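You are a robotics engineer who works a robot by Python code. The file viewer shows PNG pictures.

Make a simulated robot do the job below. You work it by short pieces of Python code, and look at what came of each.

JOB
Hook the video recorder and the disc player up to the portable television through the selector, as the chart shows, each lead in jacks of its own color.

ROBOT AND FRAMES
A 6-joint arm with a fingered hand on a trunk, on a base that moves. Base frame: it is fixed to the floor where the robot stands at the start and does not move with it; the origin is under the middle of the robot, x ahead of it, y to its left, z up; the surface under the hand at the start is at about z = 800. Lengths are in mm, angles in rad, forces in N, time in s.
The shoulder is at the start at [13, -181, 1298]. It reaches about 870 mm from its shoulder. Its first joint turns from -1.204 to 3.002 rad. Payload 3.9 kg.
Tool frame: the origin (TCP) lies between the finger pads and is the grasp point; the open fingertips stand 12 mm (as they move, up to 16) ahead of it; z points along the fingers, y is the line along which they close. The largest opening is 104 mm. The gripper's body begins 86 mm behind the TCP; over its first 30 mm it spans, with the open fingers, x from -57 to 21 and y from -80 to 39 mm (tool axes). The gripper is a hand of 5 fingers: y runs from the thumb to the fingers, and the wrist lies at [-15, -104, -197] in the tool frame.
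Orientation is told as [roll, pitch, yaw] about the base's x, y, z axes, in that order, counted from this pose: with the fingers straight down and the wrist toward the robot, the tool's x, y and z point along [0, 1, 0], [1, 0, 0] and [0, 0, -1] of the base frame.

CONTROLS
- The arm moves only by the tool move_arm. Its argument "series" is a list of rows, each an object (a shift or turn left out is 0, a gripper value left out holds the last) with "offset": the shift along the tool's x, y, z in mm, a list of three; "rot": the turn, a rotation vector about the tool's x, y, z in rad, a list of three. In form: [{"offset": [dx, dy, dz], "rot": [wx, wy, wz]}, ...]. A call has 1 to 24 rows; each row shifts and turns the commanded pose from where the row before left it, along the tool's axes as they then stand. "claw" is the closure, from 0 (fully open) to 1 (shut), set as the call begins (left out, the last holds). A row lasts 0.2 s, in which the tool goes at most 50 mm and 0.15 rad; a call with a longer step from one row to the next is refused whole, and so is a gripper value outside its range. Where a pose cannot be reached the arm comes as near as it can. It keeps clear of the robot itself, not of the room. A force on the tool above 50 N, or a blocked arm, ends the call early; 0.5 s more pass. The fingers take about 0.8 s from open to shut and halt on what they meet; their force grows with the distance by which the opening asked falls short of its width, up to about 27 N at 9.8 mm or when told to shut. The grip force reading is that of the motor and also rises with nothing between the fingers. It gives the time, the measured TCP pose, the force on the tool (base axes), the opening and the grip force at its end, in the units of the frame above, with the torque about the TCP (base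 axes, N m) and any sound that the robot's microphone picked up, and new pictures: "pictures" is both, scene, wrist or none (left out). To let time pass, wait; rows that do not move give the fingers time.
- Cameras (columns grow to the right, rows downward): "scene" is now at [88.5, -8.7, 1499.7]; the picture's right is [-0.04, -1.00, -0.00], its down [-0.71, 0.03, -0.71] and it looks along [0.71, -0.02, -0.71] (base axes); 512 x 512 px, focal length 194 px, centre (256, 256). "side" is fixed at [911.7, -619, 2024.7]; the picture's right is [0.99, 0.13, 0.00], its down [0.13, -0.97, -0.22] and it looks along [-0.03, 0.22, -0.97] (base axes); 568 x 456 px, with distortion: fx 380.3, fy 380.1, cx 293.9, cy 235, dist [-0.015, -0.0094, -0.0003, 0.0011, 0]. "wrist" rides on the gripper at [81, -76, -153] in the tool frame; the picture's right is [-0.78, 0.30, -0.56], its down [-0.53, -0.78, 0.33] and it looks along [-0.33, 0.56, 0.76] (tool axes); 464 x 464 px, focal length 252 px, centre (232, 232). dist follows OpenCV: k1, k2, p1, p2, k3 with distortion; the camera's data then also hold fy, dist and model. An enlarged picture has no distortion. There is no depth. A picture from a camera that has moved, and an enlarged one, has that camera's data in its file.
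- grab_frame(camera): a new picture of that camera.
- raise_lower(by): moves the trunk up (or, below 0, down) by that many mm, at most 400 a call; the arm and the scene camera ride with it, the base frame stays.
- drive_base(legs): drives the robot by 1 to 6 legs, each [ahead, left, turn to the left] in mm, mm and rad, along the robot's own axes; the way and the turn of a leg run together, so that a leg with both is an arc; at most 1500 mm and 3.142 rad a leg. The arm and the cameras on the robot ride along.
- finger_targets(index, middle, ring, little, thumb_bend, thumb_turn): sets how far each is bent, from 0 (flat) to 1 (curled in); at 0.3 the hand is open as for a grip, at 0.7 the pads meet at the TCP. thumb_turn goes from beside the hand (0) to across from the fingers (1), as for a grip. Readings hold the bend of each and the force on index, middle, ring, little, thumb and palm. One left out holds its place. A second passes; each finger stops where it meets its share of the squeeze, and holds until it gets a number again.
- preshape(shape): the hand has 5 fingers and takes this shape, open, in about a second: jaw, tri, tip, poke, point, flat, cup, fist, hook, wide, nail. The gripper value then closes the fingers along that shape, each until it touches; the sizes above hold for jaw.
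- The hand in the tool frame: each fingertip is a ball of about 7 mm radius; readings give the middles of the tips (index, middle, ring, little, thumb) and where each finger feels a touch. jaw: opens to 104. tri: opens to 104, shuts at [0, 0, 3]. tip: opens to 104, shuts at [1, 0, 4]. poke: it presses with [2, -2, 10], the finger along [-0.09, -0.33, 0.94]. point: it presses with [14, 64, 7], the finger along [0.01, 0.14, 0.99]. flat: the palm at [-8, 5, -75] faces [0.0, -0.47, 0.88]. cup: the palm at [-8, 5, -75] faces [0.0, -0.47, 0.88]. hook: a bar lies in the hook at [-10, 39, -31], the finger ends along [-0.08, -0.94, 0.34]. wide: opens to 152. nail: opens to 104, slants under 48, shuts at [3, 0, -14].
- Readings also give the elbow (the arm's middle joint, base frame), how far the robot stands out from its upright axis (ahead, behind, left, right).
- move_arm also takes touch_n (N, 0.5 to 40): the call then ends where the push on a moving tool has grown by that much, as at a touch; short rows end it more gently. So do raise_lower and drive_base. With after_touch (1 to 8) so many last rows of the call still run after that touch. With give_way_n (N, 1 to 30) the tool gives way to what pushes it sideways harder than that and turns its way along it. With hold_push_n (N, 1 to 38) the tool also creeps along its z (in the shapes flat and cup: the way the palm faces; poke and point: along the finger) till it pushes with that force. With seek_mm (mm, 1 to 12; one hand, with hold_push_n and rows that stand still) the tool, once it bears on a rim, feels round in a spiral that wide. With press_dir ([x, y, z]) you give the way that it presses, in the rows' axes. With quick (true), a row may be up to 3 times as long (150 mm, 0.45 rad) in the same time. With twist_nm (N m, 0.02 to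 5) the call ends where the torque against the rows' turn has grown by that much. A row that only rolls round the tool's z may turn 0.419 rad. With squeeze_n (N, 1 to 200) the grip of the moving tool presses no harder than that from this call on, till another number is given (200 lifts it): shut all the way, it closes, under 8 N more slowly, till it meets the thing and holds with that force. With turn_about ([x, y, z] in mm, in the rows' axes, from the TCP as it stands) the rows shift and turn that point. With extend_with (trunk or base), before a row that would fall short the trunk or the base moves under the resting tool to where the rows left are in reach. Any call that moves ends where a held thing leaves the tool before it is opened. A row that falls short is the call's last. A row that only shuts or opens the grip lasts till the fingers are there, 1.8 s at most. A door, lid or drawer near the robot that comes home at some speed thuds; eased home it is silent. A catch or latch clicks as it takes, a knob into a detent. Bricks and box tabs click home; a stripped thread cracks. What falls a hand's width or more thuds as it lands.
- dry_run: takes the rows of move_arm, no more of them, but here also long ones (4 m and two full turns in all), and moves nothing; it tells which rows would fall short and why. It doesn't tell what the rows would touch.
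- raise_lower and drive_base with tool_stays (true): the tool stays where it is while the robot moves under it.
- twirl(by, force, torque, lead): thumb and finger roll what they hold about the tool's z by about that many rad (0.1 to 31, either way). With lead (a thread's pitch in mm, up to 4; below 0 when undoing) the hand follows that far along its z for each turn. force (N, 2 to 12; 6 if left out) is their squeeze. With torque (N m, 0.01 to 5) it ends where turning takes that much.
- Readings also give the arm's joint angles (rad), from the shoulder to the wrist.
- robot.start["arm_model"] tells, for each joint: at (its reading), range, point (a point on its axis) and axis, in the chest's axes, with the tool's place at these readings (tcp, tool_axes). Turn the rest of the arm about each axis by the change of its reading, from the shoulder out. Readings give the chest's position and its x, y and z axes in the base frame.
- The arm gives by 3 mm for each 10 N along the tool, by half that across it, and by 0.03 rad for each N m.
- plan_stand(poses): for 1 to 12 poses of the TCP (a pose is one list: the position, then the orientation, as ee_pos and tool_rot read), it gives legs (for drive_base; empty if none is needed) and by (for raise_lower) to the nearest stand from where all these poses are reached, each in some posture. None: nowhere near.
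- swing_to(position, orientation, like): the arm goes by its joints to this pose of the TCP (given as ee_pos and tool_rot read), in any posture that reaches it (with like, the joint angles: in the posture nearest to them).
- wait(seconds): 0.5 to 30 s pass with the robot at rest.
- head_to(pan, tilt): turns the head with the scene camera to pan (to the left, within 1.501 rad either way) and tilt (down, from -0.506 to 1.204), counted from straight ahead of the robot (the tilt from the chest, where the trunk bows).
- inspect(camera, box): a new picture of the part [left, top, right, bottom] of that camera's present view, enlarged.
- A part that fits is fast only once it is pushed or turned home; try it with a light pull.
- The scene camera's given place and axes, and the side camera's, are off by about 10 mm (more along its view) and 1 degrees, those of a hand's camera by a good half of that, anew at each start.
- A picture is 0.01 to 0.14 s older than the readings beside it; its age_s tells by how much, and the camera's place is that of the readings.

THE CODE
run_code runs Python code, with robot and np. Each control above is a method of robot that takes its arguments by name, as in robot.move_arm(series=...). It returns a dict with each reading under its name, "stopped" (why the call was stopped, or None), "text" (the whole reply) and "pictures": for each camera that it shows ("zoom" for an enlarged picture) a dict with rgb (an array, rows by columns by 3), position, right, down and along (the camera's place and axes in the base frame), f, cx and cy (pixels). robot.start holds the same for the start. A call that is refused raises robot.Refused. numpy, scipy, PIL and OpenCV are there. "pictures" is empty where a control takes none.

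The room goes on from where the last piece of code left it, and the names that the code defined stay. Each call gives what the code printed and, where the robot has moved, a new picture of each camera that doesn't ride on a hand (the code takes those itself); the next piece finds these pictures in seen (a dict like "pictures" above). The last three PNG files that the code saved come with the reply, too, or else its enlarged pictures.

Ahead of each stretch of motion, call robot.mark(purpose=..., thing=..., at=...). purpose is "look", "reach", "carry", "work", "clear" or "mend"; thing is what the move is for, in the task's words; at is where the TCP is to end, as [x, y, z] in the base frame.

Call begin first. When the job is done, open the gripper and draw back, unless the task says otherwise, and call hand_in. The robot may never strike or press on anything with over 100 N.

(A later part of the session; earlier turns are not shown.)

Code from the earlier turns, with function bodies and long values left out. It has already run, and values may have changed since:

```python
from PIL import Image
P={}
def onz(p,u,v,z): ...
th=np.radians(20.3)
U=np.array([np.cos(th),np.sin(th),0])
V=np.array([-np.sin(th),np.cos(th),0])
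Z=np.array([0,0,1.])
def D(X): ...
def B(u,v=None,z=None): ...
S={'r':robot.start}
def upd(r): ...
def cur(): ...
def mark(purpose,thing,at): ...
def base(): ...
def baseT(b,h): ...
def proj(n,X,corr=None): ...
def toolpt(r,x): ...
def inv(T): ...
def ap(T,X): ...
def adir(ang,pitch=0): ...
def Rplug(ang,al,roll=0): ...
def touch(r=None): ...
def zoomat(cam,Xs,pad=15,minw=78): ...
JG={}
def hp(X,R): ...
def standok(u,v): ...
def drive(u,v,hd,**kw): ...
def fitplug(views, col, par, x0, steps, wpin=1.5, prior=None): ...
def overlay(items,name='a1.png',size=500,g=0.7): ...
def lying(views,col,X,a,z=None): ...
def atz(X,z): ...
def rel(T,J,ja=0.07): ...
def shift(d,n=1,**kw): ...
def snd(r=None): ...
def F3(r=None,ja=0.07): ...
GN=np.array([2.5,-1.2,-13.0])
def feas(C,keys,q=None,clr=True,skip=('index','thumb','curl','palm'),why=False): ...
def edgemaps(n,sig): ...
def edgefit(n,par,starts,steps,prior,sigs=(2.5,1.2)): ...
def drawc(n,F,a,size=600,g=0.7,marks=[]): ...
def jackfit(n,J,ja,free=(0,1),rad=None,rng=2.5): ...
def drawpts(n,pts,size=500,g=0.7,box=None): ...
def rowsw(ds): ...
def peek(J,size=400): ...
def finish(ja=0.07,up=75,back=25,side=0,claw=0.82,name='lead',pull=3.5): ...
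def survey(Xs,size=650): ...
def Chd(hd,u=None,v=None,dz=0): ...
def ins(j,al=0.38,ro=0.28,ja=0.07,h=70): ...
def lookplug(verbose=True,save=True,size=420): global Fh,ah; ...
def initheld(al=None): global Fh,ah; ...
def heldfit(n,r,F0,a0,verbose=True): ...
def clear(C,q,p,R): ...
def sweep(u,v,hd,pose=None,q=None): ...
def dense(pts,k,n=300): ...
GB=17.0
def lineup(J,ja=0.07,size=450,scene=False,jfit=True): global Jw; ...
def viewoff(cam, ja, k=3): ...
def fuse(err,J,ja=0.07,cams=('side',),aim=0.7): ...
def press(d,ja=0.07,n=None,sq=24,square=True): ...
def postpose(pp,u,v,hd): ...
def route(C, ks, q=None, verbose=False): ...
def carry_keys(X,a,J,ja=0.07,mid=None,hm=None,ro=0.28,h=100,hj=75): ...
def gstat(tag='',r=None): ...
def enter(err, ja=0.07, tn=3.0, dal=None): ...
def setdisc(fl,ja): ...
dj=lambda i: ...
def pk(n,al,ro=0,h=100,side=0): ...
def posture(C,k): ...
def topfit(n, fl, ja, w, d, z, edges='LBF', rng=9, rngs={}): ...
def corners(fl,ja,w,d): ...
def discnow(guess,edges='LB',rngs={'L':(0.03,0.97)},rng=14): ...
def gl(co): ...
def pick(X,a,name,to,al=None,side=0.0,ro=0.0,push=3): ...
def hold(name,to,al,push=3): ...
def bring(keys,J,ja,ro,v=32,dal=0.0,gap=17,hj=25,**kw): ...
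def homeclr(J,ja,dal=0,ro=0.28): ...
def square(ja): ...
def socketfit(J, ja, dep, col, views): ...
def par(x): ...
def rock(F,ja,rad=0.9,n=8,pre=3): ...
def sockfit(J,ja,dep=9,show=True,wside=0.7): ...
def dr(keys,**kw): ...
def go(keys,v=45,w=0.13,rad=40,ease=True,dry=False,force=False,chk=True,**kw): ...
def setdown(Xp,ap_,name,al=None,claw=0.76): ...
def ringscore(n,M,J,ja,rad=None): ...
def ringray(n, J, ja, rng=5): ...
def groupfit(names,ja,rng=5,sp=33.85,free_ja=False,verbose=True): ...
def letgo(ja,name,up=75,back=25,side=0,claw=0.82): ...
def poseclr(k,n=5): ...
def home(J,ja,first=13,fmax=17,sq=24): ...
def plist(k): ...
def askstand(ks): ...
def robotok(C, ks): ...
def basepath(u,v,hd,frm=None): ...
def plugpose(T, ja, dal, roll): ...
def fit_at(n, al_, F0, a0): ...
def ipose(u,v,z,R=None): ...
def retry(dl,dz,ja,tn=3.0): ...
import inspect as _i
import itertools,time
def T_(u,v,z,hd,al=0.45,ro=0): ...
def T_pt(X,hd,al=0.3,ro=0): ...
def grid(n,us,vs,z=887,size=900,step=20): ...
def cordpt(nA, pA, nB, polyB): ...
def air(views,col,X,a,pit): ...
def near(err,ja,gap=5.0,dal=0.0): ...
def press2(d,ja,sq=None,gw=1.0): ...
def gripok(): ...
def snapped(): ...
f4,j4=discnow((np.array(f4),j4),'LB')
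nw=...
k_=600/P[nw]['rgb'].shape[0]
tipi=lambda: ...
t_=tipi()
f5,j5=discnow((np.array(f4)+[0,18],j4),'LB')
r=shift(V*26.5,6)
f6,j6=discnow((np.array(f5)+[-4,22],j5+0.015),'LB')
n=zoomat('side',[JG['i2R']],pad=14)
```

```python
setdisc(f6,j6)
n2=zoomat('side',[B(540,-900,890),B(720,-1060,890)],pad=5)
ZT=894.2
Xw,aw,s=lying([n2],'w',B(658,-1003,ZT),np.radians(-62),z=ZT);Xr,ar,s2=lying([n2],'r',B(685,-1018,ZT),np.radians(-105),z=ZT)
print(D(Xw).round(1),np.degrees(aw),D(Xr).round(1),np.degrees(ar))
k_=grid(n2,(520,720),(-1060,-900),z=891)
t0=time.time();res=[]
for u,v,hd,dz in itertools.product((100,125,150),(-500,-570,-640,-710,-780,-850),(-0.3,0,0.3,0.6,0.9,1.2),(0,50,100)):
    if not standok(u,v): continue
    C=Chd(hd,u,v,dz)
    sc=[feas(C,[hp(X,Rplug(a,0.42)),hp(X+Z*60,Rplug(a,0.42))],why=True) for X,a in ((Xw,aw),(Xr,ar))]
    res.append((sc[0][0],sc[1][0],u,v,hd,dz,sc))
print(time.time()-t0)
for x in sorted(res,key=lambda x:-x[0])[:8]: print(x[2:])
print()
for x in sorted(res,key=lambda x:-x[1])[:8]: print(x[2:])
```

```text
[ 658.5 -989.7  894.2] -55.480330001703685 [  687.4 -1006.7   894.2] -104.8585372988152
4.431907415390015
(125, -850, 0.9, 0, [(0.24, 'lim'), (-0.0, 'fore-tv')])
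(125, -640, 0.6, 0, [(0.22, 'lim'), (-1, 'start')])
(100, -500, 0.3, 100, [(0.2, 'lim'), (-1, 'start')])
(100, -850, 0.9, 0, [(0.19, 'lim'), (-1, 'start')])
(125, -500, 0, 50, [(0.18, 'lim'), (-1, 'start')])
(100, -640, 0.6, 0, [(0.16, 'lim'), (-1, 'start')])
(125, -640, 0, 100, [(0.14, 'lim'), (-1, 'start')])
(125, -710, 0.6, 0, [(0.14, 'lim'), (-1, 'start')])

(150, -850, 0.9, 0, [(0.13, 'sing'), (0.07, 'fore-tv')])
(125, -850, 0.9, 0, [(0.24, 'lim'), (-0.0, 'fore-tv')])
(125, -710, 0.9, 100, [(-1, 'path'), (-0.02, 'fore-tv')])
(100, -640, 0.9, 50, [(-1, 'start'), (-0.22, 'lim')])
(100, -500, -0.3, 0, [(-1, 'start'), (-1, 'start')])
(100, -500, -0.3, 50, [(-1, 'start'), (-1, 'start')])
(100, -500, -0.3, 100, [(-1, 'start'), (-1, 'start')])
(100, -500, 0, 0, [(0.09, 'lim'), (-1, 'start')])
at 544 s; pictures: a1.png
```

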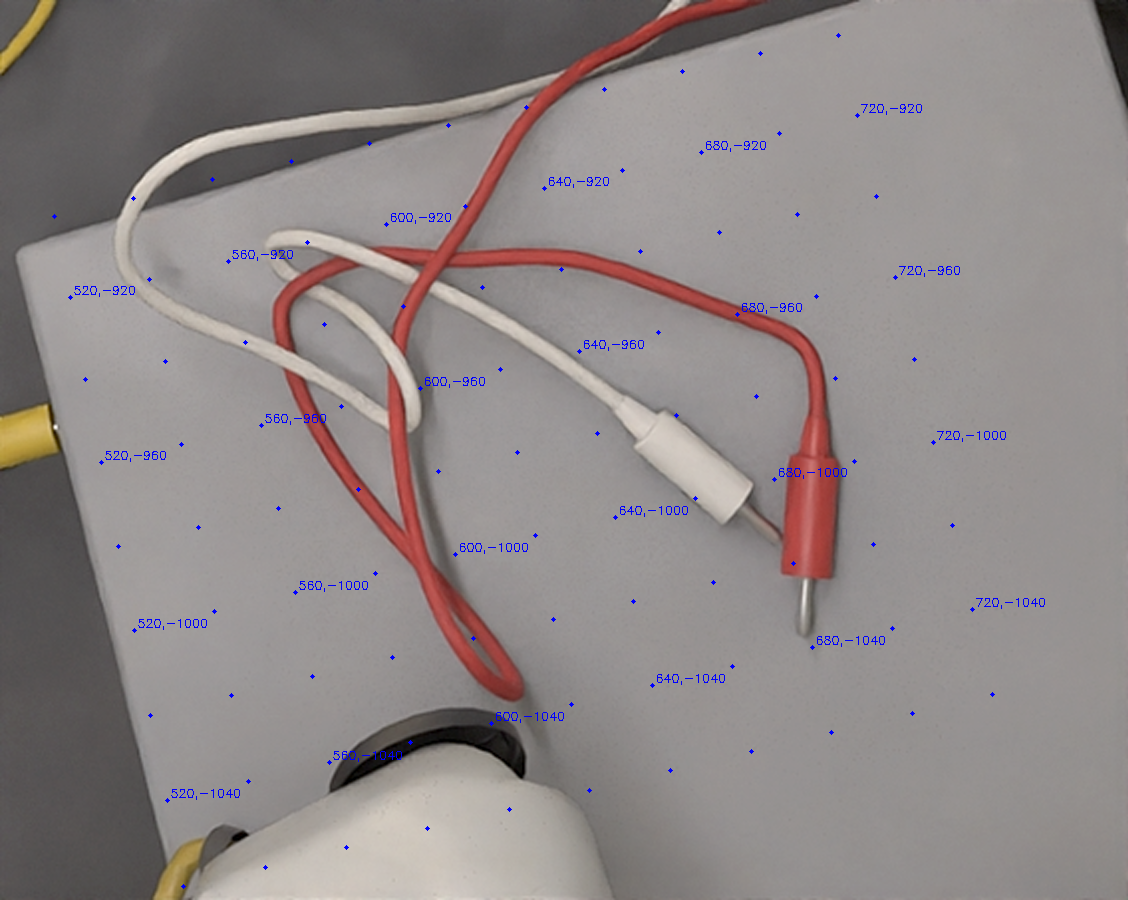

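```python
Rj=np.array([[np.cos(j6),-np.sin(j6)],[np.sin(j6),np.cos(j6)]])
dY0=np.array(f6)+Rj@np.array([0.3,-45.2]);JG['dY']=B(dY0[0]+8,dY0[1],839.4);JG['dW']=JG['dY']+adir(0.04-np.pi/2)*33.85;JG['dR']=JG['dY']+adir(0.04-np.pi/2)*67.7
print(S['r']['trunk travel left (down, up)'],D(JG['dY']))
res=[]
for u,v,hd,dz in itertools.product((80,111,125),(-620,-690,-749),(0.1,0.248,0.4,0.55),(0,50,100)):
    if not standok(u,v): continue
    C=Chd(hd,u,v,dz)
    sc=[feas(C,[hp(X,Rplug(np.radians(a),0.42)),hp(X+Z*50,Rplug(np.radians(a),0.42))],why=True)[0] for X,a in ((Xw,-55),(Xw,-35),(Xw,-15),(B(725,-975,ZT),-40),(B(725,-975,ZT),-15))]
    d=[feas(C,ins(j,0.42,0.2,0.04),why=True,clr=False)[0] for j in ('dY','dW','dR')]
    res.append((min(min(d),sc[1]),u,v,hd,dz,sc,d))
for x in sorted(res,key=lambda x:-x[0])[:14]: print(x[1:])
print([x[1:] for x in res if x[1:4]==(111,-749,0.248)])
```

```text
[-349.0, 108.0] [ 520.65 -950.9   839.4 ]
(80, -620, 0.1, 100, [-1, 0.34, 0.5, -1, 0.18], [0.45, 0.46, 0.49])
(80, -690, 0.1, 100, [-1, 0.29, 0.41, -1, 0.2], [0.36, 0.46, 0.46])
(111, -620, 0.1, 100, [0.15, 0.28, 0.44, -1, 0.47], [0.37, 0.39, 0.41])
(125, -620, 0.1, 100, [0.11, 0.25, 0.42, 0.03, 0.51], [0.34, 0.36, 0.38])
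(80, -620, 0.1, 50, [0.13, 0.23, 0.38, -1, 0.43], [0.31, 0.32, 0.34])
(111, -690, 0.1, 100, [0.09, 0.23, 0.4, -1, 0.39], [0.34, 0.38, 0.38])
(125, -690, 0.1, 100, [0.06, 0.21, 0.4, 0.03, 0.38], [0.33, 0.35, 0.35])
(80, -620, 0.248, 100, [0.14, 0.24, 0.39, -1, 0.45], [0.36, 0.38, 0.19])
(80, -690, 0.248, 100, [0.07, 0.19, 0.35, -1, 0.46], [0.38, 0.37, 0.37])
(80, -690, 0.1, 50, [0.06, 0.18, 0.35, -1, 0.39], [0.34, 0.32, 0.32])
(80, -749, 0.248, 100, [0.04, 0.16, 0.33, -1, 0.41], [0.27, 0.4, 0.38])
(111, -690, 0.1, 50, [-1, 0.13, 0.31, 0.17, 0.38], [0.26, 0.24, 0.24])
(111, -690, 0.248, 100, [-1, 0.13, 0.3, 0.21, 0.4], [0.31, 0.3, 0.3])
(80, -749, 0.1, 100, [-1, 0.26, 0.28, -1, 0.13], [0.11, 0.25, 0.41])
[(111, -749, 0.248, 0, [-1, -1, 0.09, -1, 0.18], [0.11, 0.08, 0.04]), (111, -749, 0.248, 50, [-1, 0.01, 0.19, 0.09, 0.27], [0.18, 0.19, 0.17]), (111, -749, 0.248, 100, [-1, 0.11, 0.29, 0.14, 0.38], [0.22, 0.33, 0.31])]
at 544 s; pictures: none, as the robot has not moved
```

```python
PT=np.array([14.1,67.5,-1.7])
p,R=cur();Xs=B(668,-1029,0)
kk=[(p-V*12+Z*8,R),(p-V*12+Z*50,R),T_pt(B(680,-1100,945),10,0.22),T_pt(atz(Xs,925),10,0.22),T_pt(atz(Xs,904),10,0.22)]
o=go(kk+[T_pt(B(742,-960,897),10,0.22)],dry=True)
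if dr(kk)=='ok':
    mark('reach','red lead',T_pt(atz(Xs,897),10,0.22)[0])
    r=go(kk,v=35,rad=20,force=True);print(r['force'],tipi().round(1),touch())
    nw=zoomat('wrist',[Xr,Xw],pad=60);n2=zoomat('side',[Xr,Xw],pad=20)
    Image.fromarray(np.hstack([drawpts(nw,proj(nw,[atz(Xs,895)]),600),drawpts(n2,proj(n2,[atz(Xs,895)]),600)])).save('a1.png')
```

```text
robot: ok
n 11 err 0 margin 0.08 maxdq 0.17 end [ 0.57 -0.11  0.    1.35 -0.77 -1.71  1.58] | clear [('index-disc', 19, 10), ('thumb-disc', 19, 0), ('curl-disc', 21, 10)]
  min cone 0.36
[-0.4, 0.8, -0.6] [  668.1 -1021.1   897.3] []
at 547 s; pictures: scene, side, a1.png
```

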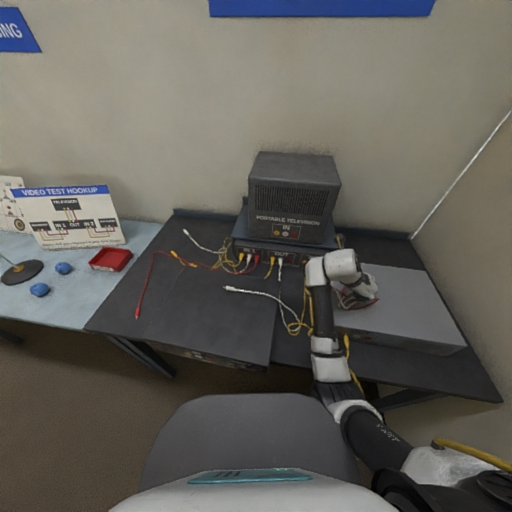

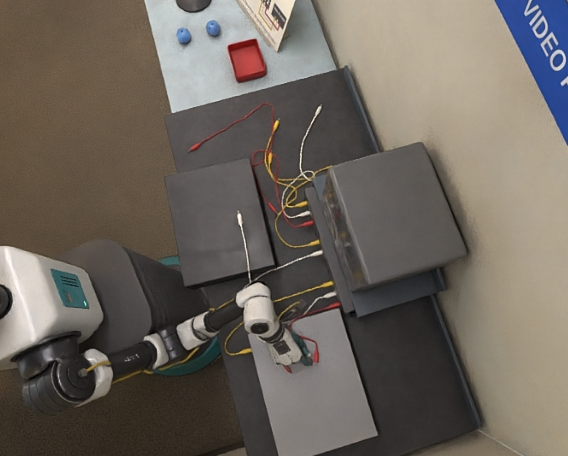

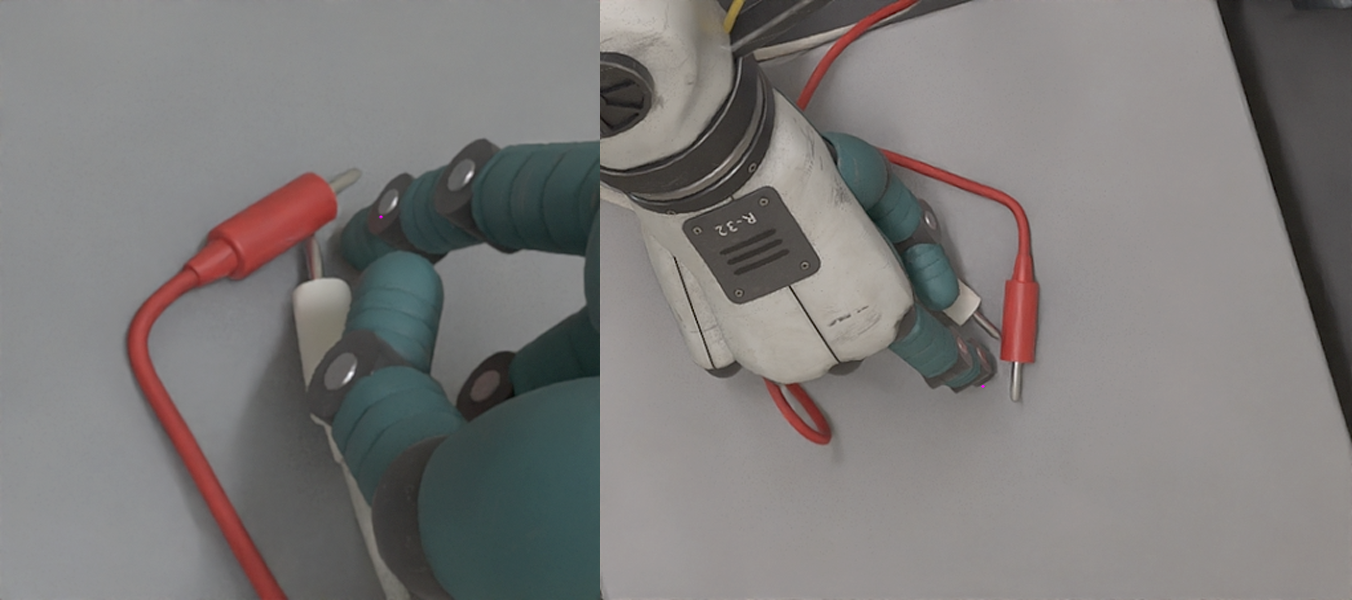

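```python
p,R=cur();t0_=toolpt(S['r'],np.array(S['r']['fingertips'][0]))
pts=[B(682,-1024,897),B(705,-1020,897),B(728,-1003,897),B(742,-980,897),B(744,-962,897)]
kk=[(p+(x-t0_),R) for x in pts];mark('work','red lead',kk[-1][0])
r=go(kk,v=13,rad=12,force=True);print(r['force'],tipi().round(1),touch())
nw=zoomat('wrist',[Xr,Xw,B(750,-950,894)],pad=60);n2=zoomat('side',[Xr,Xw,B(750,-950,894)],pad=20)
Image.fromarray(np.hstack([drawpts(nw,[],600),drawpts(n2,[],600)])).save('a1.png')
```

```text
[-0.8, 0.2, -0.5] [ 742.9 -961.3  901. ] []
at 549 s; pictures: scene, side, a1.png
```

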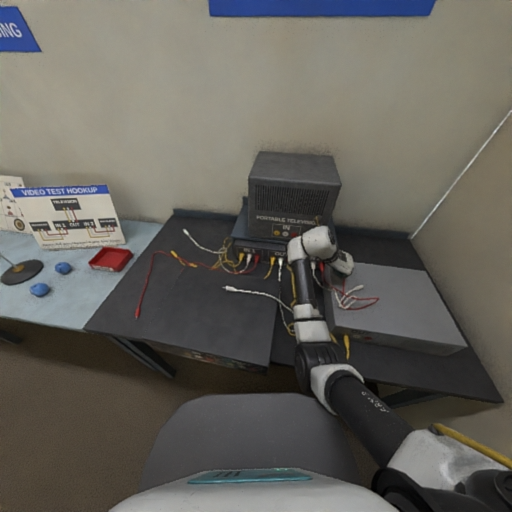

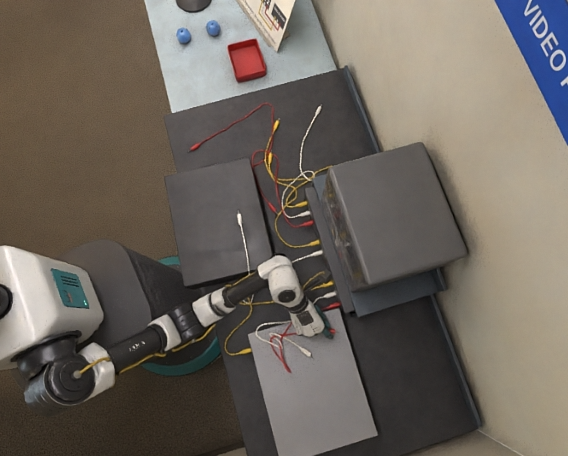

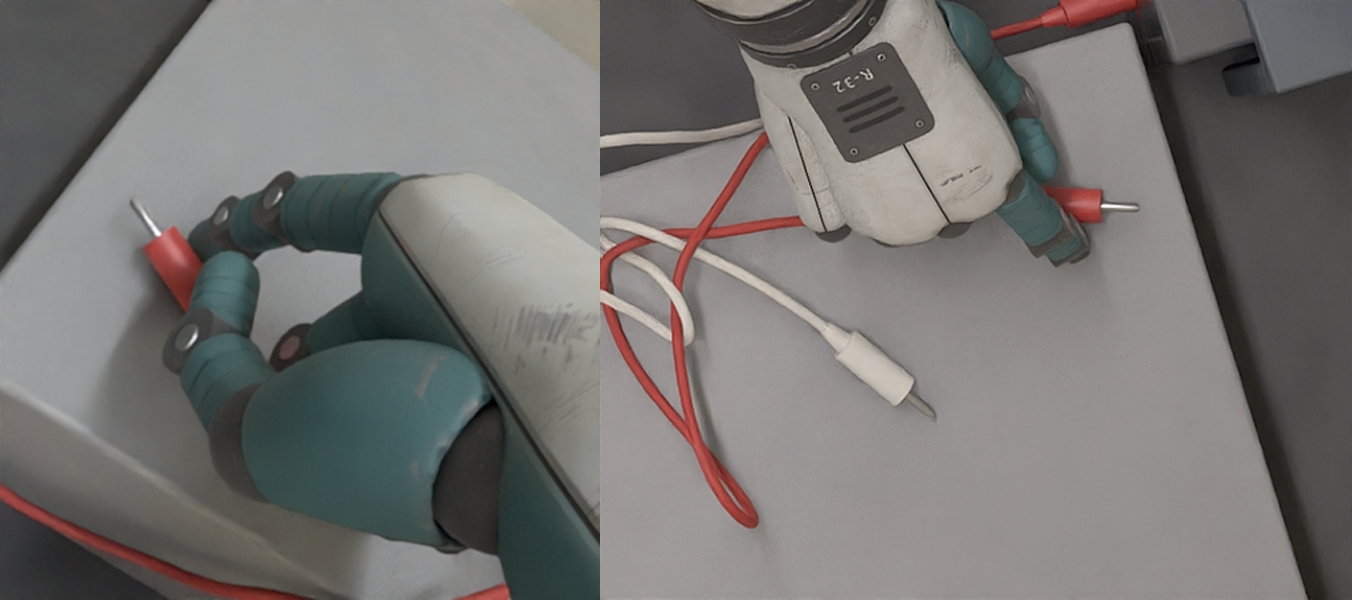

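```python
ST=(105,-625,0.1)
p,R=cur();k1=T_(590,-960,960,8,0.35)
kk=[(p+Z*30-V*3,R),(p+Z*60-U*50,R),k1]
o=go(kk,dry=True);print(basepath(*ST),standok(*ST[:2]),sweep(*ST,pose=k1,q=o[1][-1]))
M=baseT(B(ST[0],ST[1],0),th+ST[2])@inv(baseT(*base()));print(D(ap(M,k1[0])))
if dr(kk)=='ok':
    mark('reach','yellow lead',JG['dY']-U*40)
    r=go(kk,v=35,rad=25,force=True);print(r['force'],snd())
    r=upd(robot.raise_lower(by=100));drive(*ST);r=upd(robot.preshape(shape='nail'));print(D(toolpt(r,GN)).round())
    n2=zoomat('side',[B(450,-880,890),B(790,-1060,890)],pad=5);k_=grid(n2,(480,800),(-1060,-880),z=891)
```

```text
robot: ok
n 5 err 0 margin 0.12 maxdq 0.2 end [ 0.24 -0.05  0.    2.06 -0.78 -1.88  1.41] | clear []
  min cone 0.56
(243, 281) True (55, ('fore', 'rec'), np.float64(1.0))
[ 549.77 -905.23  946.93]
[-0.4, 0.9, 0.1] []
base [ 107. -619.] 0.099 None
[ 547. -908. 1060.]
at 559 s; pictures: scene, side, a1.png
```

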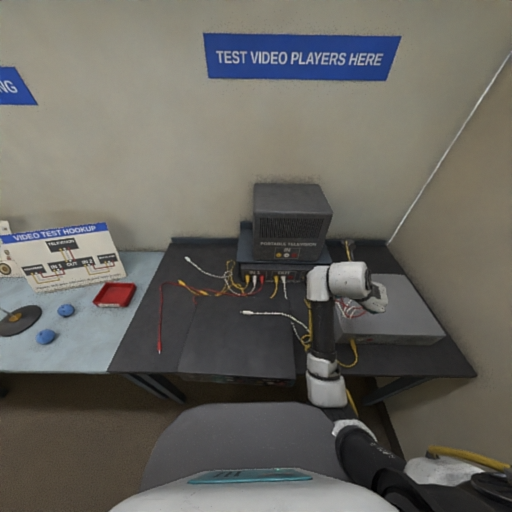

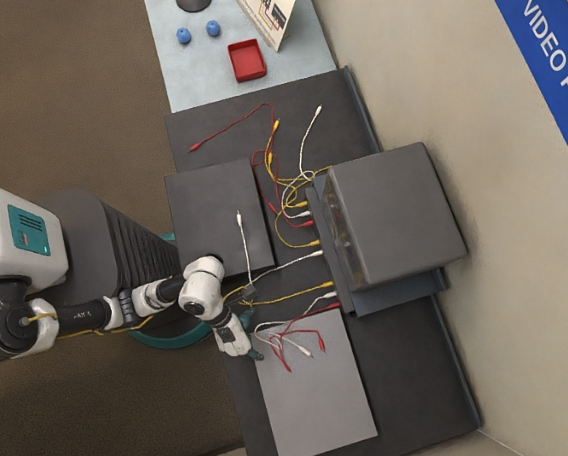

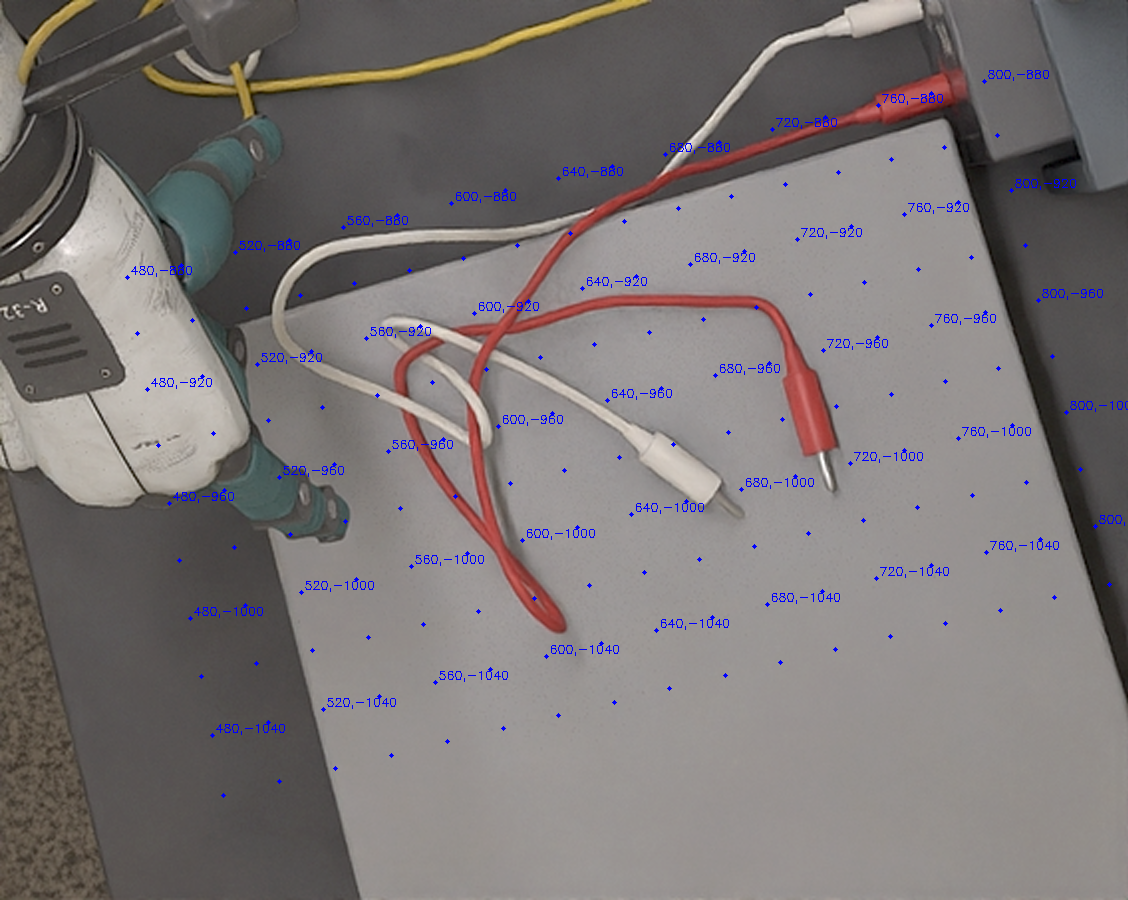

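```python
jd=j6;JG['dY']=B(dY0[0],dY0[1],839.4);JG['dW']=JG['dY']+adir(jd-np.pi/2)*33.85;JG['dR']=JG['dY']+adir(jd-np.pi/2)*67.7
tm=np.array([3,-1.5,-14.3]);Rn=Rplug(jd,0.45,0.1)
def neckpose(J,ja,R,d=37.5,dz=0): return J-adir(ja)*d+Z*dz-R@tm,R
kk=[neckpose(JG['dY'],jd,Rn,62,110),neckpose(JG['dY'],jd,Rn,52,42)]
o=go(kk+[neckpose(JG['dY'],jd,Rn),neckpose(JG['dY'],jd,Rn,15)],dry=True)
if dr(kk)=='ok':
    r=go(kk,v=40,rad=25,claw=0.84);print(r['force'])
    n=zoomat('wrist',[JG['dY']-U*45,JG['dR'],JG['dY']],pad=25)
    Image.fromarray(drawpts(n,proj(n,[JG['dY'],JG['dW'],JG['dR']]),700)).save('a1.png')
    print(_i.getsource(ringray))
```

```text
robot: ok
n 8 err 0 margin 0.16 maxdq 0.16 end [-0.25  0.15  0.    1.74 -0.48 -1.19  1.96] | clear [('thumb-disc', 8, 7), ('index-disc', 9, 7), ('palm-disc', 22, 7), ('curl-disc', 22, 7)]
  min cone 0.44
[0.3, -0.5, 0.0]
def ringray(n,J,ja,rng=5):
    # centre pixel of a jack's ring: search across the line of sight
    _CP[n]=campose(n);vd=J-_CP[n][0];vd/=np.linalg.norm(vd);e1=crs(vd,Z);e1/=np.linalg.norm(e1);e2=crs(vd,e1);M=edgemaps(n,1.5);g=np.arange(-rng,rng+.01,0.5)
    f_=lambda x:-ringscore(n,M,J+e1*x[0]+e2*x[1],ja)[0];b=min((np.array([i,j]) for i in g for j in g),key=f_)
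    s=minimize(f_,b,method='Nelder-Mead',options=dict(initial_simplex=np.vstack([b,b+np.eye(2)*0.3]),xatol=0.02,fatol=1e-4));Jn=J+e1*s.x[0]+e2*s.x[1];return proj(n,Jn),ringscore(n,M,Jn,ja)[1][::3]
at 564 s; pictures: scene, side, a1.png
```

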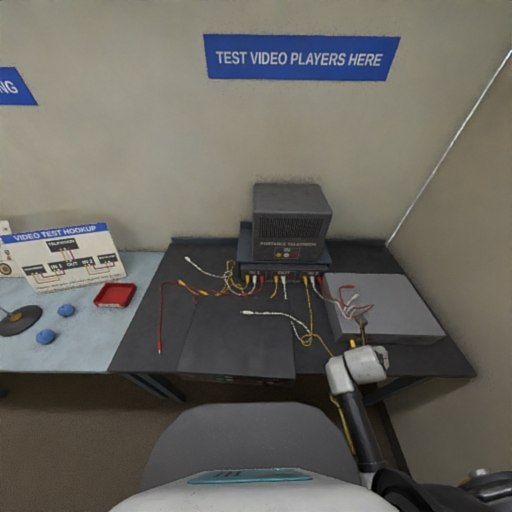

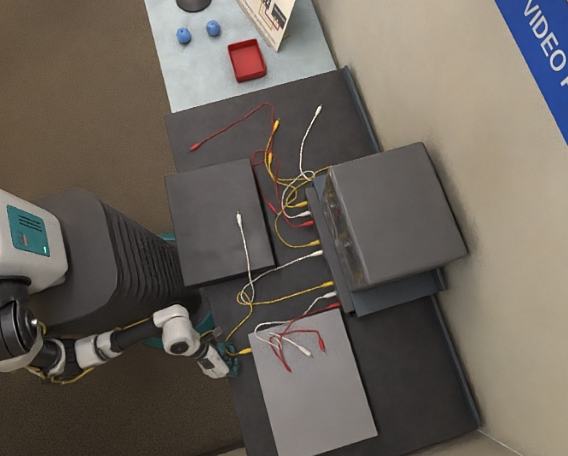

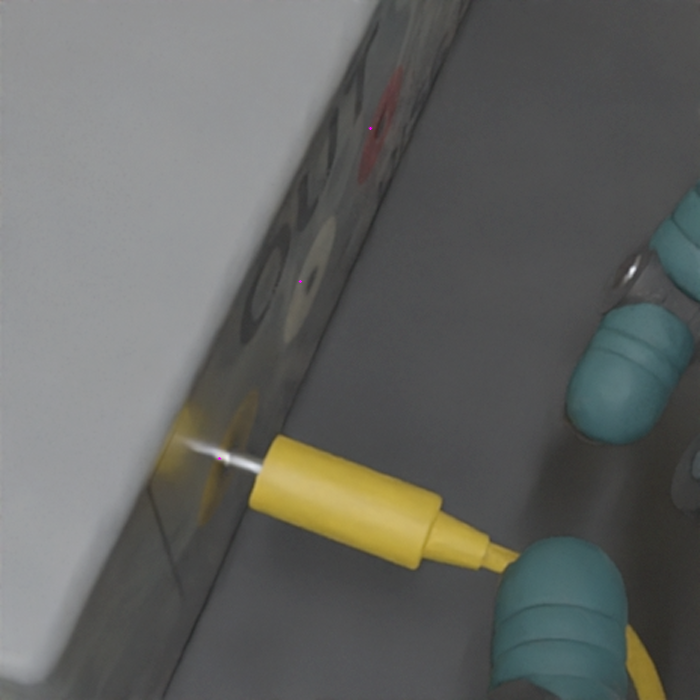

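```python
Jy,obs=groupfit(['dY','dW','dR'],jd,rng=4)
n=zoomat('wrist',[JG['dY']-U*45,JG['dY']],pad=20);n2=zoomat('side',[JG['dY']-U*25],pad=10)
Xy,ay,py,s,F_,ax_=air([n,n2],'y',Jy-adir(jd)*(6+GB),jd,0.0);print(rel(F_,Jy,jd).round(1),np.degrees([ay,py]).round(1))
def sock(n,J,ja,col):
    # plug in the hole at J: depth, yaw, pitch
    def par(x):
        a=adir(ja+x[1]/50)*np.cos(x[2]/50)+Z*np.sin(x[2]/50);return J-a*x[0]+adir(ja+np.pi/2)*x[3],a
    x,s=fitplug([n],col,par,[6,0,0,0],[2,2,3,1],prior=lambda x:2*x[2]**2);return x,par(x)
x,(F2,a2)=sock(n,Jy,jd,'y');print(x.round(1),rel(F2-a2*32,Jy,jd).round(1))
overlay([(n,[(F_,ax_),(F2,a2)],[]),(n2,[(F_,ax_)],[])],size=560)
```

```text
group [ 511.1 -951.6  840.7] dja 0.0 res [ 0.08  0.02 -0.01  0.02 -0.08 -0.05  0.  ]
[-7.4  1.1  3. ] [4.3 6.3]
[ 6.5 -0.8 -0.8  0.2] [-38.5   0.9   0.6]
at 568 s; pictures: a1.png
```

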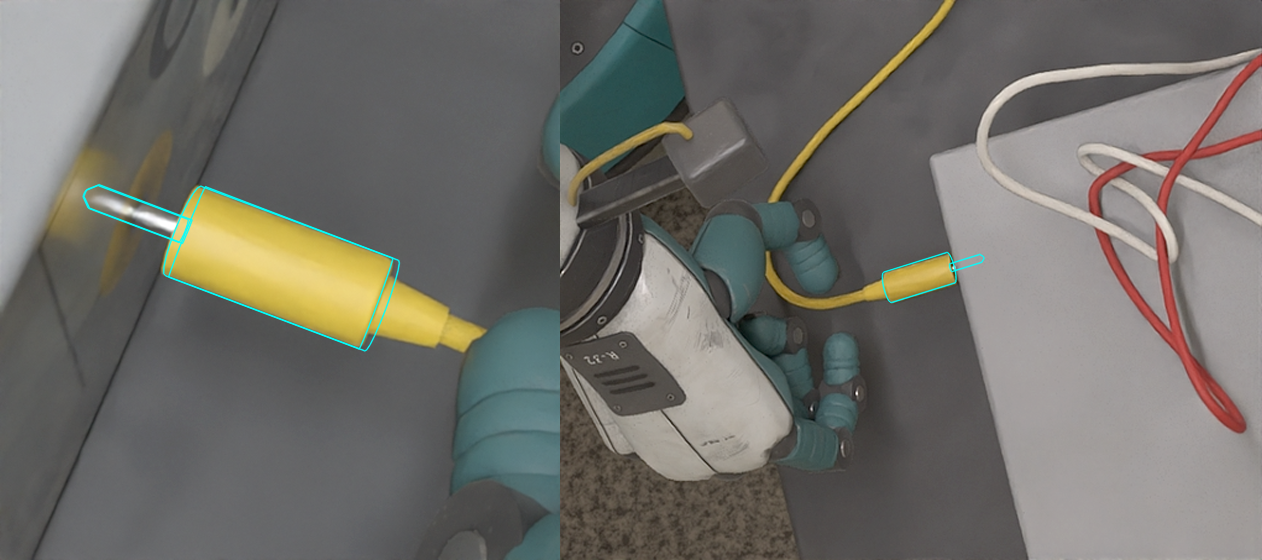

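```python
for i,k in enumerate(('dY','dW','dR')): JG[k]=Jy+adir(jd-np.pi/2)*33.85*i
J=JG['dY'];Jl=J+adir(jd+np.pi/2)*0.7
r=go([neckpose(Jl,jd,Rn,41,16),neckpose(Jl,jd,Rn,39,0)],v=14,rad=8,force=True);print(F3(ja=jd),touch())
r=upd(robot.move_arm(series=[{}]*2,claw=1.0,squeeze_n=14));gstat();print(F3(ja=jd))
n=zoomat('wrist',[J-U*45,J],pad=20);Image.fromarray(drawpts(n,[],560)).save('a1.png')
```

```text
[-0.1  0.1  0.7] []
 t 573.7 gap 4.3 ff 5.6 4.3 mot 9.0 tips [  3.8   7.1 -14.3] [  3.5 -11.  -15.4] ['touch: [[7.1, 4.2, -15.0], -, -, -, [3.6, -5.1, -15.9]]'] 0.76 0.5
[-2.4 -0.2  0.6]
at 574 s; pictures: scene, side, a1.png
```

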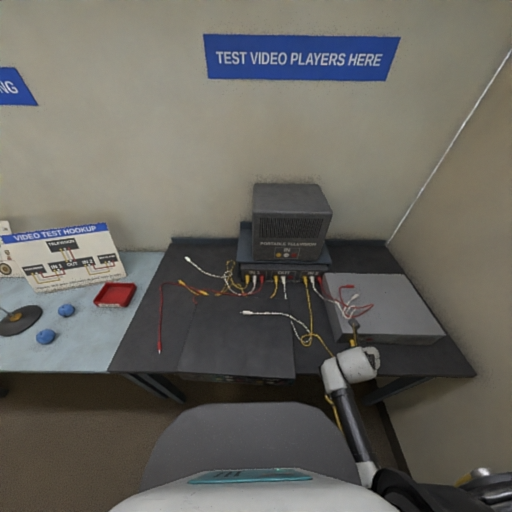

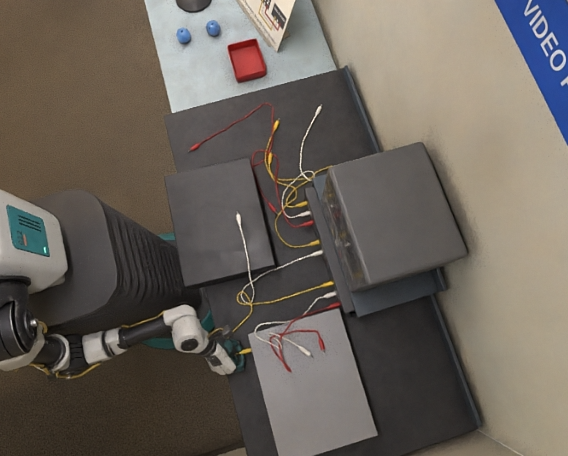

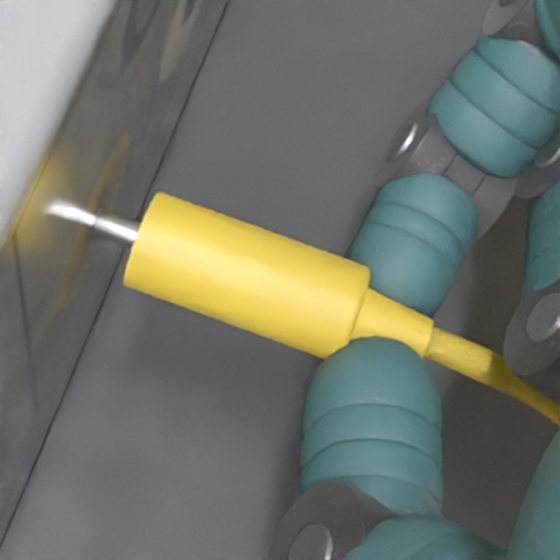

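```python
mark('work','yellow lead, disc player OUT',cur()[0]+adir(jd)*18)
r=press2(18,jd)
if gripok() and not snapped() and -F3(ja=jd)[0]<14: r=press2(7,jd)
n=zoomat('wrist',[J-U*35,J+U*10],pad=20);a=drawpts(n,[],500)
f7,j7=discnow((np.array(f6)+[8,-2],j6-0.02),'LB');print(corners(f7,j7,360,275).round(1))
n=zoomat('side',[JG['i2R']],pad=8);Image.fromarray(np.hstack([a,drawpts(n,[],500)])).save('a1.png')
```

```text
press: moved [10.2  0.2 -2.6] F [-18.4  -0.2   0.6] [18.4, 0.0, 0.0, 0.0, 11.9, 0.0] [] None
disc (np.float64(519.1), np.float64(-902.8)) 0.0371 0.21 corner moves [[9.4, -0.1], [-2.3, -0.7], [9.9, -9.1], [-1.8, -9.7]]
[[  519.1  -902.8]
 [  532.5 -1262.6]
 [  793.9  -892.6]
 [  807.3 -1252.4]]
at 577 s; pictures: scene, side, a1.png
```

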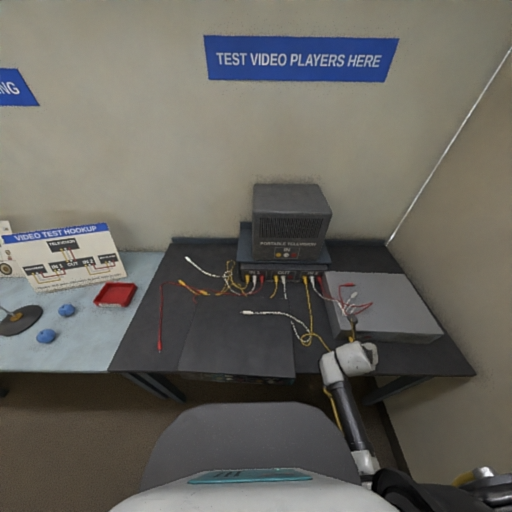

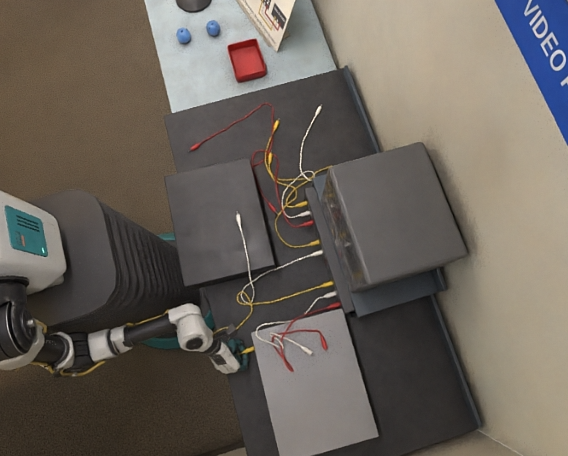

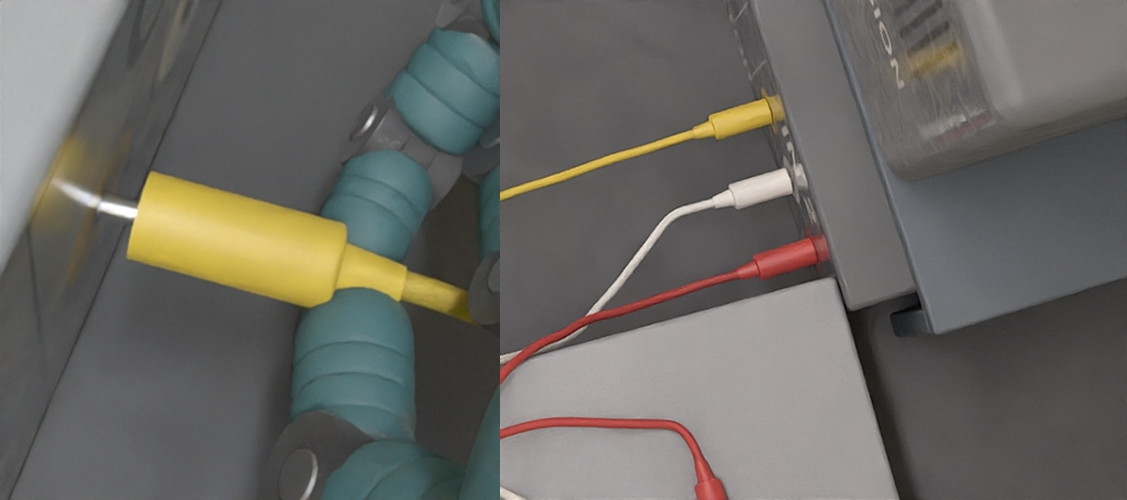

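```python
setdisc(f7,j7);jd0=jd;jd=j7
def discj(f,j):
    Rj=np.array([[np.cos(j),-np.sin(j)],[np.sin(j),np.cos(j)]]);o=np.array(f)+Rj@DJ0
    for i,k in enumerate(('dY','dW','dR')): JG[k]=B(o[0],o[1],840.7)+adir(j-np.pi/2)*33.85*i
Rj=np.array([[np.cos(j6),-np.sin(j6)],[np.sin(j6),np.cos(j6)]]);DJ0=Rj.T@(D(Jy)[:2]-np.array(f6));print(DJ0)
discj(f7,j7);J=JG['dY'];print(D(J))
Jy2,obs=groupfit(['dY','dW','dR'],jd,rng=3)
n=zoomat('wrist',[J-U*45,J],pad=20);n2=zoomat('side',[J-U*25],pad=6);n3=zoomat('scene',[J-U*25],pad=6)
Xy,ay,py,s,F_,ax_=air([n,n2],'y',J-adir(jd)*(6+GB),jd,0.0);print(rel(F_,J,jd).round(1),np.degrees([ay-jd,py]).round(1))
r=S['r'];ft=np.array(r['fingertips']);print('tip mid rel',rel(toolpt(r,(ft[0]+ft[4])/2),J,jd).round(1),ft[0],ft[4],touch(),r['moment'])
overlay([(n,[(F_,ax_)],[tuple(proj(n,J[None])[0])]),(n2,[(F_,ax_)],[tuple(proj(n2,J[None])[0])]),(n3,[(F_,ax_)],[])],size=500)
```

```text
[ -1.24 -45.76]
[ 519.56 -948.57  840.7 ]
group [ 517.2 -945.7  845.5] dja 0.0 res [-2.13 -1.18  1.15  1.13  1.29  0.17  0.  ]
[-7.1  0.4  6.9] [ 8.9 14. ]
tip mid rel [-36.2  -2.7  -1.9] [  3.4   5.3 -15.1] [  1.5  -8.8 -17.5] ['touch: [[6.7, 3.7, -15.3], -, -, -, [5.0, -4.7, -17.8]]'] [0.09, -0.28, -0.11]
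at 580 s; pictures: a1.png
```

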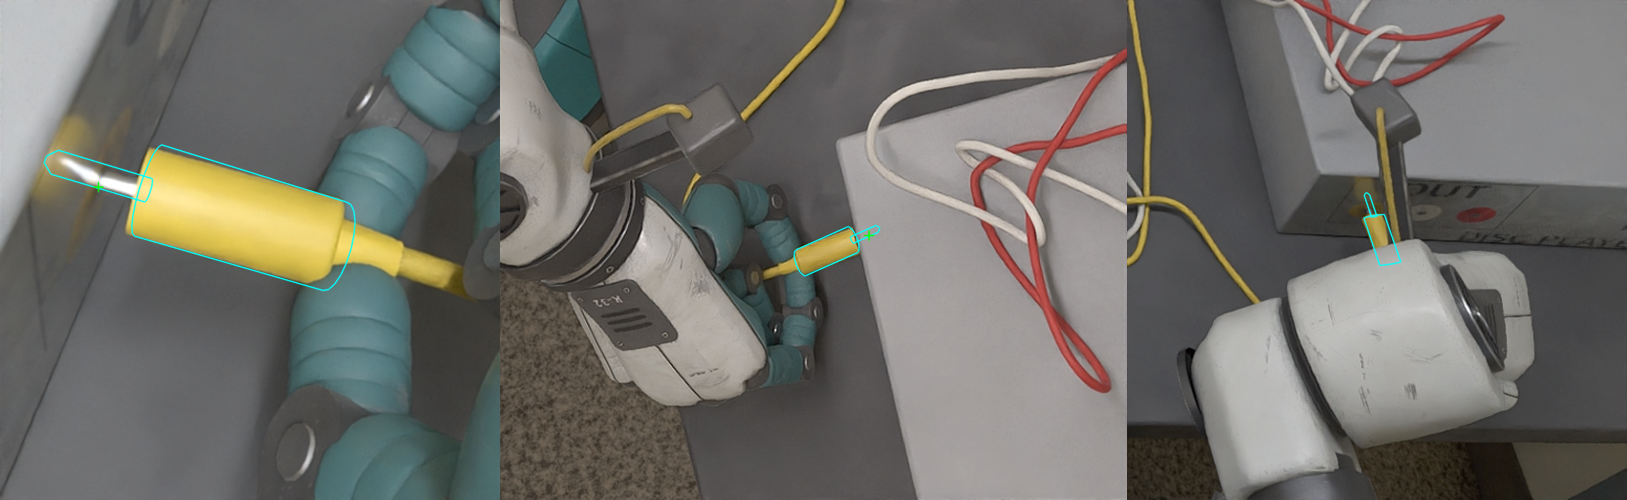

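```python
r=shift(-adir(jd)*8+adir(jd+np.pi/2)*4+Z*1.5,3);print(F3(ja=jd));gstat()
def sideyaw(J,ja,col,d0=6.0):
    n2=zoomat('side',[J-adir(ja)*20],pad=6);n=zoomat('wrist',[J-adir(ja)*45,J],pad=20);out=[]
    for v_ in (n2,n):
        def par(x):
            a=adir(ja+x[1]/50);return J-a*x[0]+adir(ja+np.pi/2)*x[2],a
        x,s=fitplug([v_],col,par,[d0,0,0],[2,3,1],wpin=0);out.append((v_,[par(x)],[tuple(proj(v_,J[None])[0])]));print('proud %.1f yaw %.1f deg lat %.1f'%(x[0],np.degrees(x[1]/50),x[2]))
    overlay(out,size=520)
sideyaw(J,jd,'y')
r=S['r'];ft=np.array(r['fingertips']);print('tip mid rel',rel(toolpt(r,(ft[0]+ft[4])/2),J,jd).round(1))
```

```text
[-4.4 -2.1 -1.4]
 t 581.1 gap 1.7 ff 13.5 9.1 mot 14.4 tips [  4.3   5.7 -15.1] [  2.3  -8.8 -16.4] ['touch: [[7.2, 3.8, -14.9], -, -, -, [3.6, -3.6, -18.2]]'] 0.76 1.0
proud 6.3 yaw 1.4 deg lat 0.2
proud 5.1 yaw 2.6 deg lat 1.1
tip mid rel [-36.9  -0.1   1.4]
at 581 s; pictures: scene, side, a1.png
```

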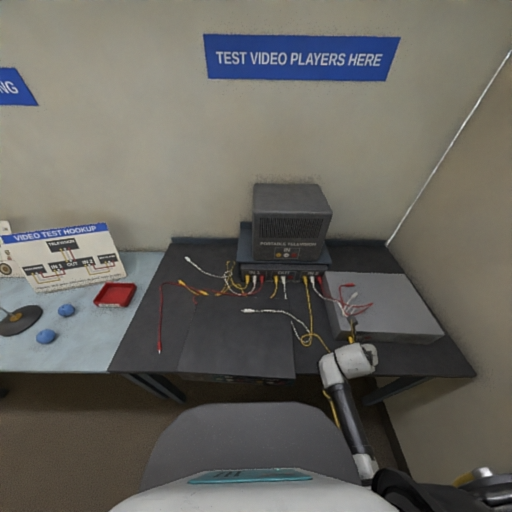

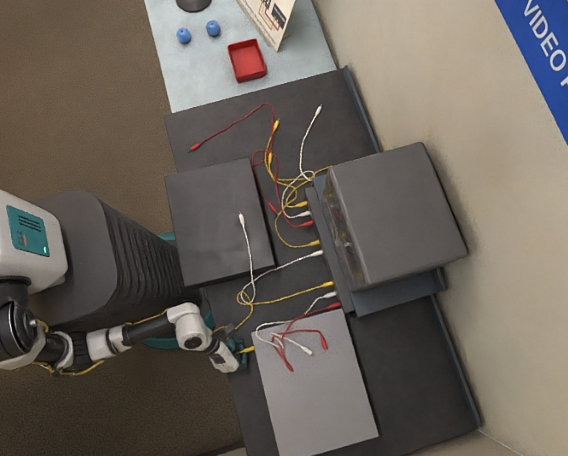

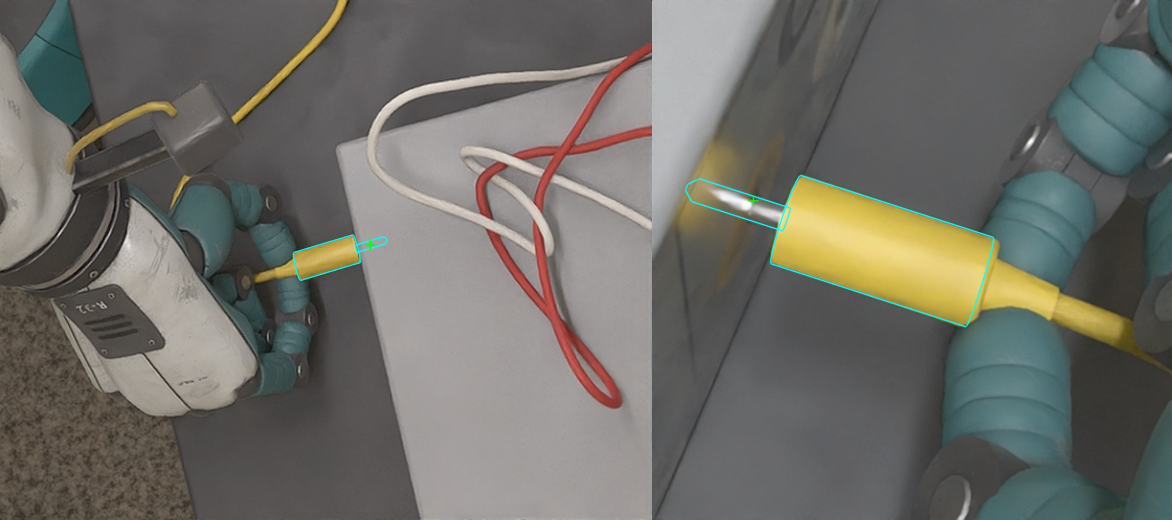

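```python
r=press2(8,jd,gw=0)
if gripok() and not snapped() and -F3(ja=jd)[0]<14: r=press2(4,jd,gw=0)
gstat();sideyaw(J,jd,'y',2)
```

```text
press: moved [ 3.9  0.7 -2.8] F [-9.  -2.  -0.1] [15.7, 0.0, 0.0, 0.1, 8.9, 0.0] [] None
press: moved [2.  0.9 0.2] F [-13.5  -1.6   0.7] [17.4, 0.0, 0.1, 0.0, 9.9, 0.0] ['heard: snap'] None
 t 586.4 gap 2.3 ff 17.4 9.9 mot 13.8 tips [  4.3   5.7 -15.1] [  2.2  -9.9 -17.1] ['touch: [[6.2, 3.9, -15.5], -, -, -, [4.1, -4.4, -17.4]]'] 0.76 1.0
proud 6.0 yaw 1.0 deg lat 0.0
proud -4.0 yaw 1.8 deg lat 1.5
at 587 s; pictures: scene, side, a1.png
```

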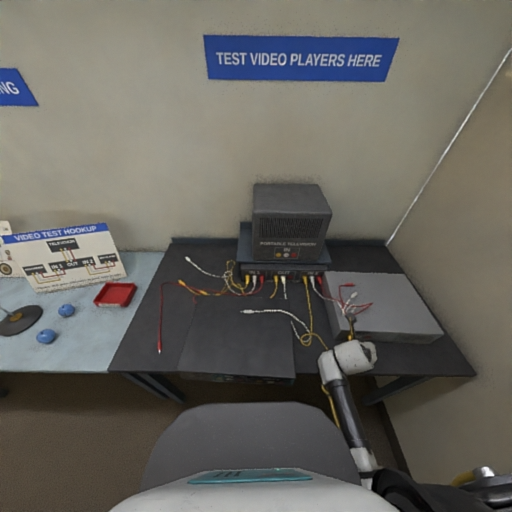

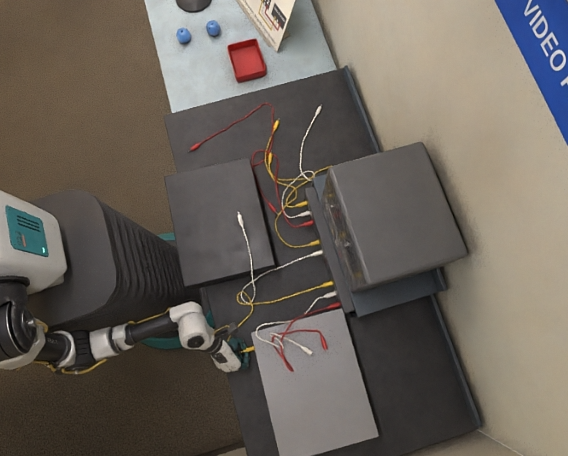

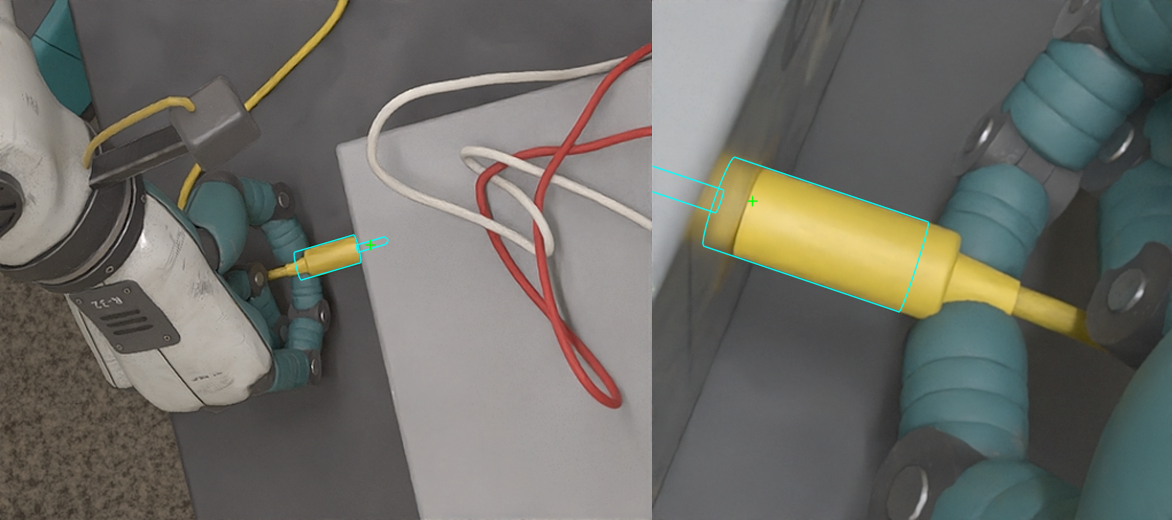

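```python
ok=finish(jd,up=105,back=0,side=0,claw=0.79,name='yellow lead',pull=2.8)
n2=zoomat('side',[B(620,-940,890),B(740,-1030,890)],pad=5)
Xw,aw,s=lying([n2],'w',B(666,-989,ZT),np.radians(-56),z=ZT);Xr,ar,s2=lying([n2],'r',B(718,-975,ZT),np.radians(-88),z=ZT)
print(D(Xw).round(1),np.degrees(aw),D(Xr).round(1),np.degrees(ar),D(toolpt(S['r'],GN)))
overlay([(n2,[(Xw+GB*adir(aw),adir(aw)),(Xr+GB*adir(ar),adir(ar))],[])],size=500)
```

```text
pull: F [-1.5  0.2 -0.7] moved [-0.5  0.   0. ] []
pull: F [ 1.2  0.4 -0.7] moved [-1.   0.1  0.4] []
NOT HELD?
[ 663.6 -984.8  894.2] -46.88459606623266 [ 717.1 -977.1  894.2] -82.44910353918725 [ 487.91 -948.14  837.03]
at 591 s; pictures: scene, side, a1.png
```

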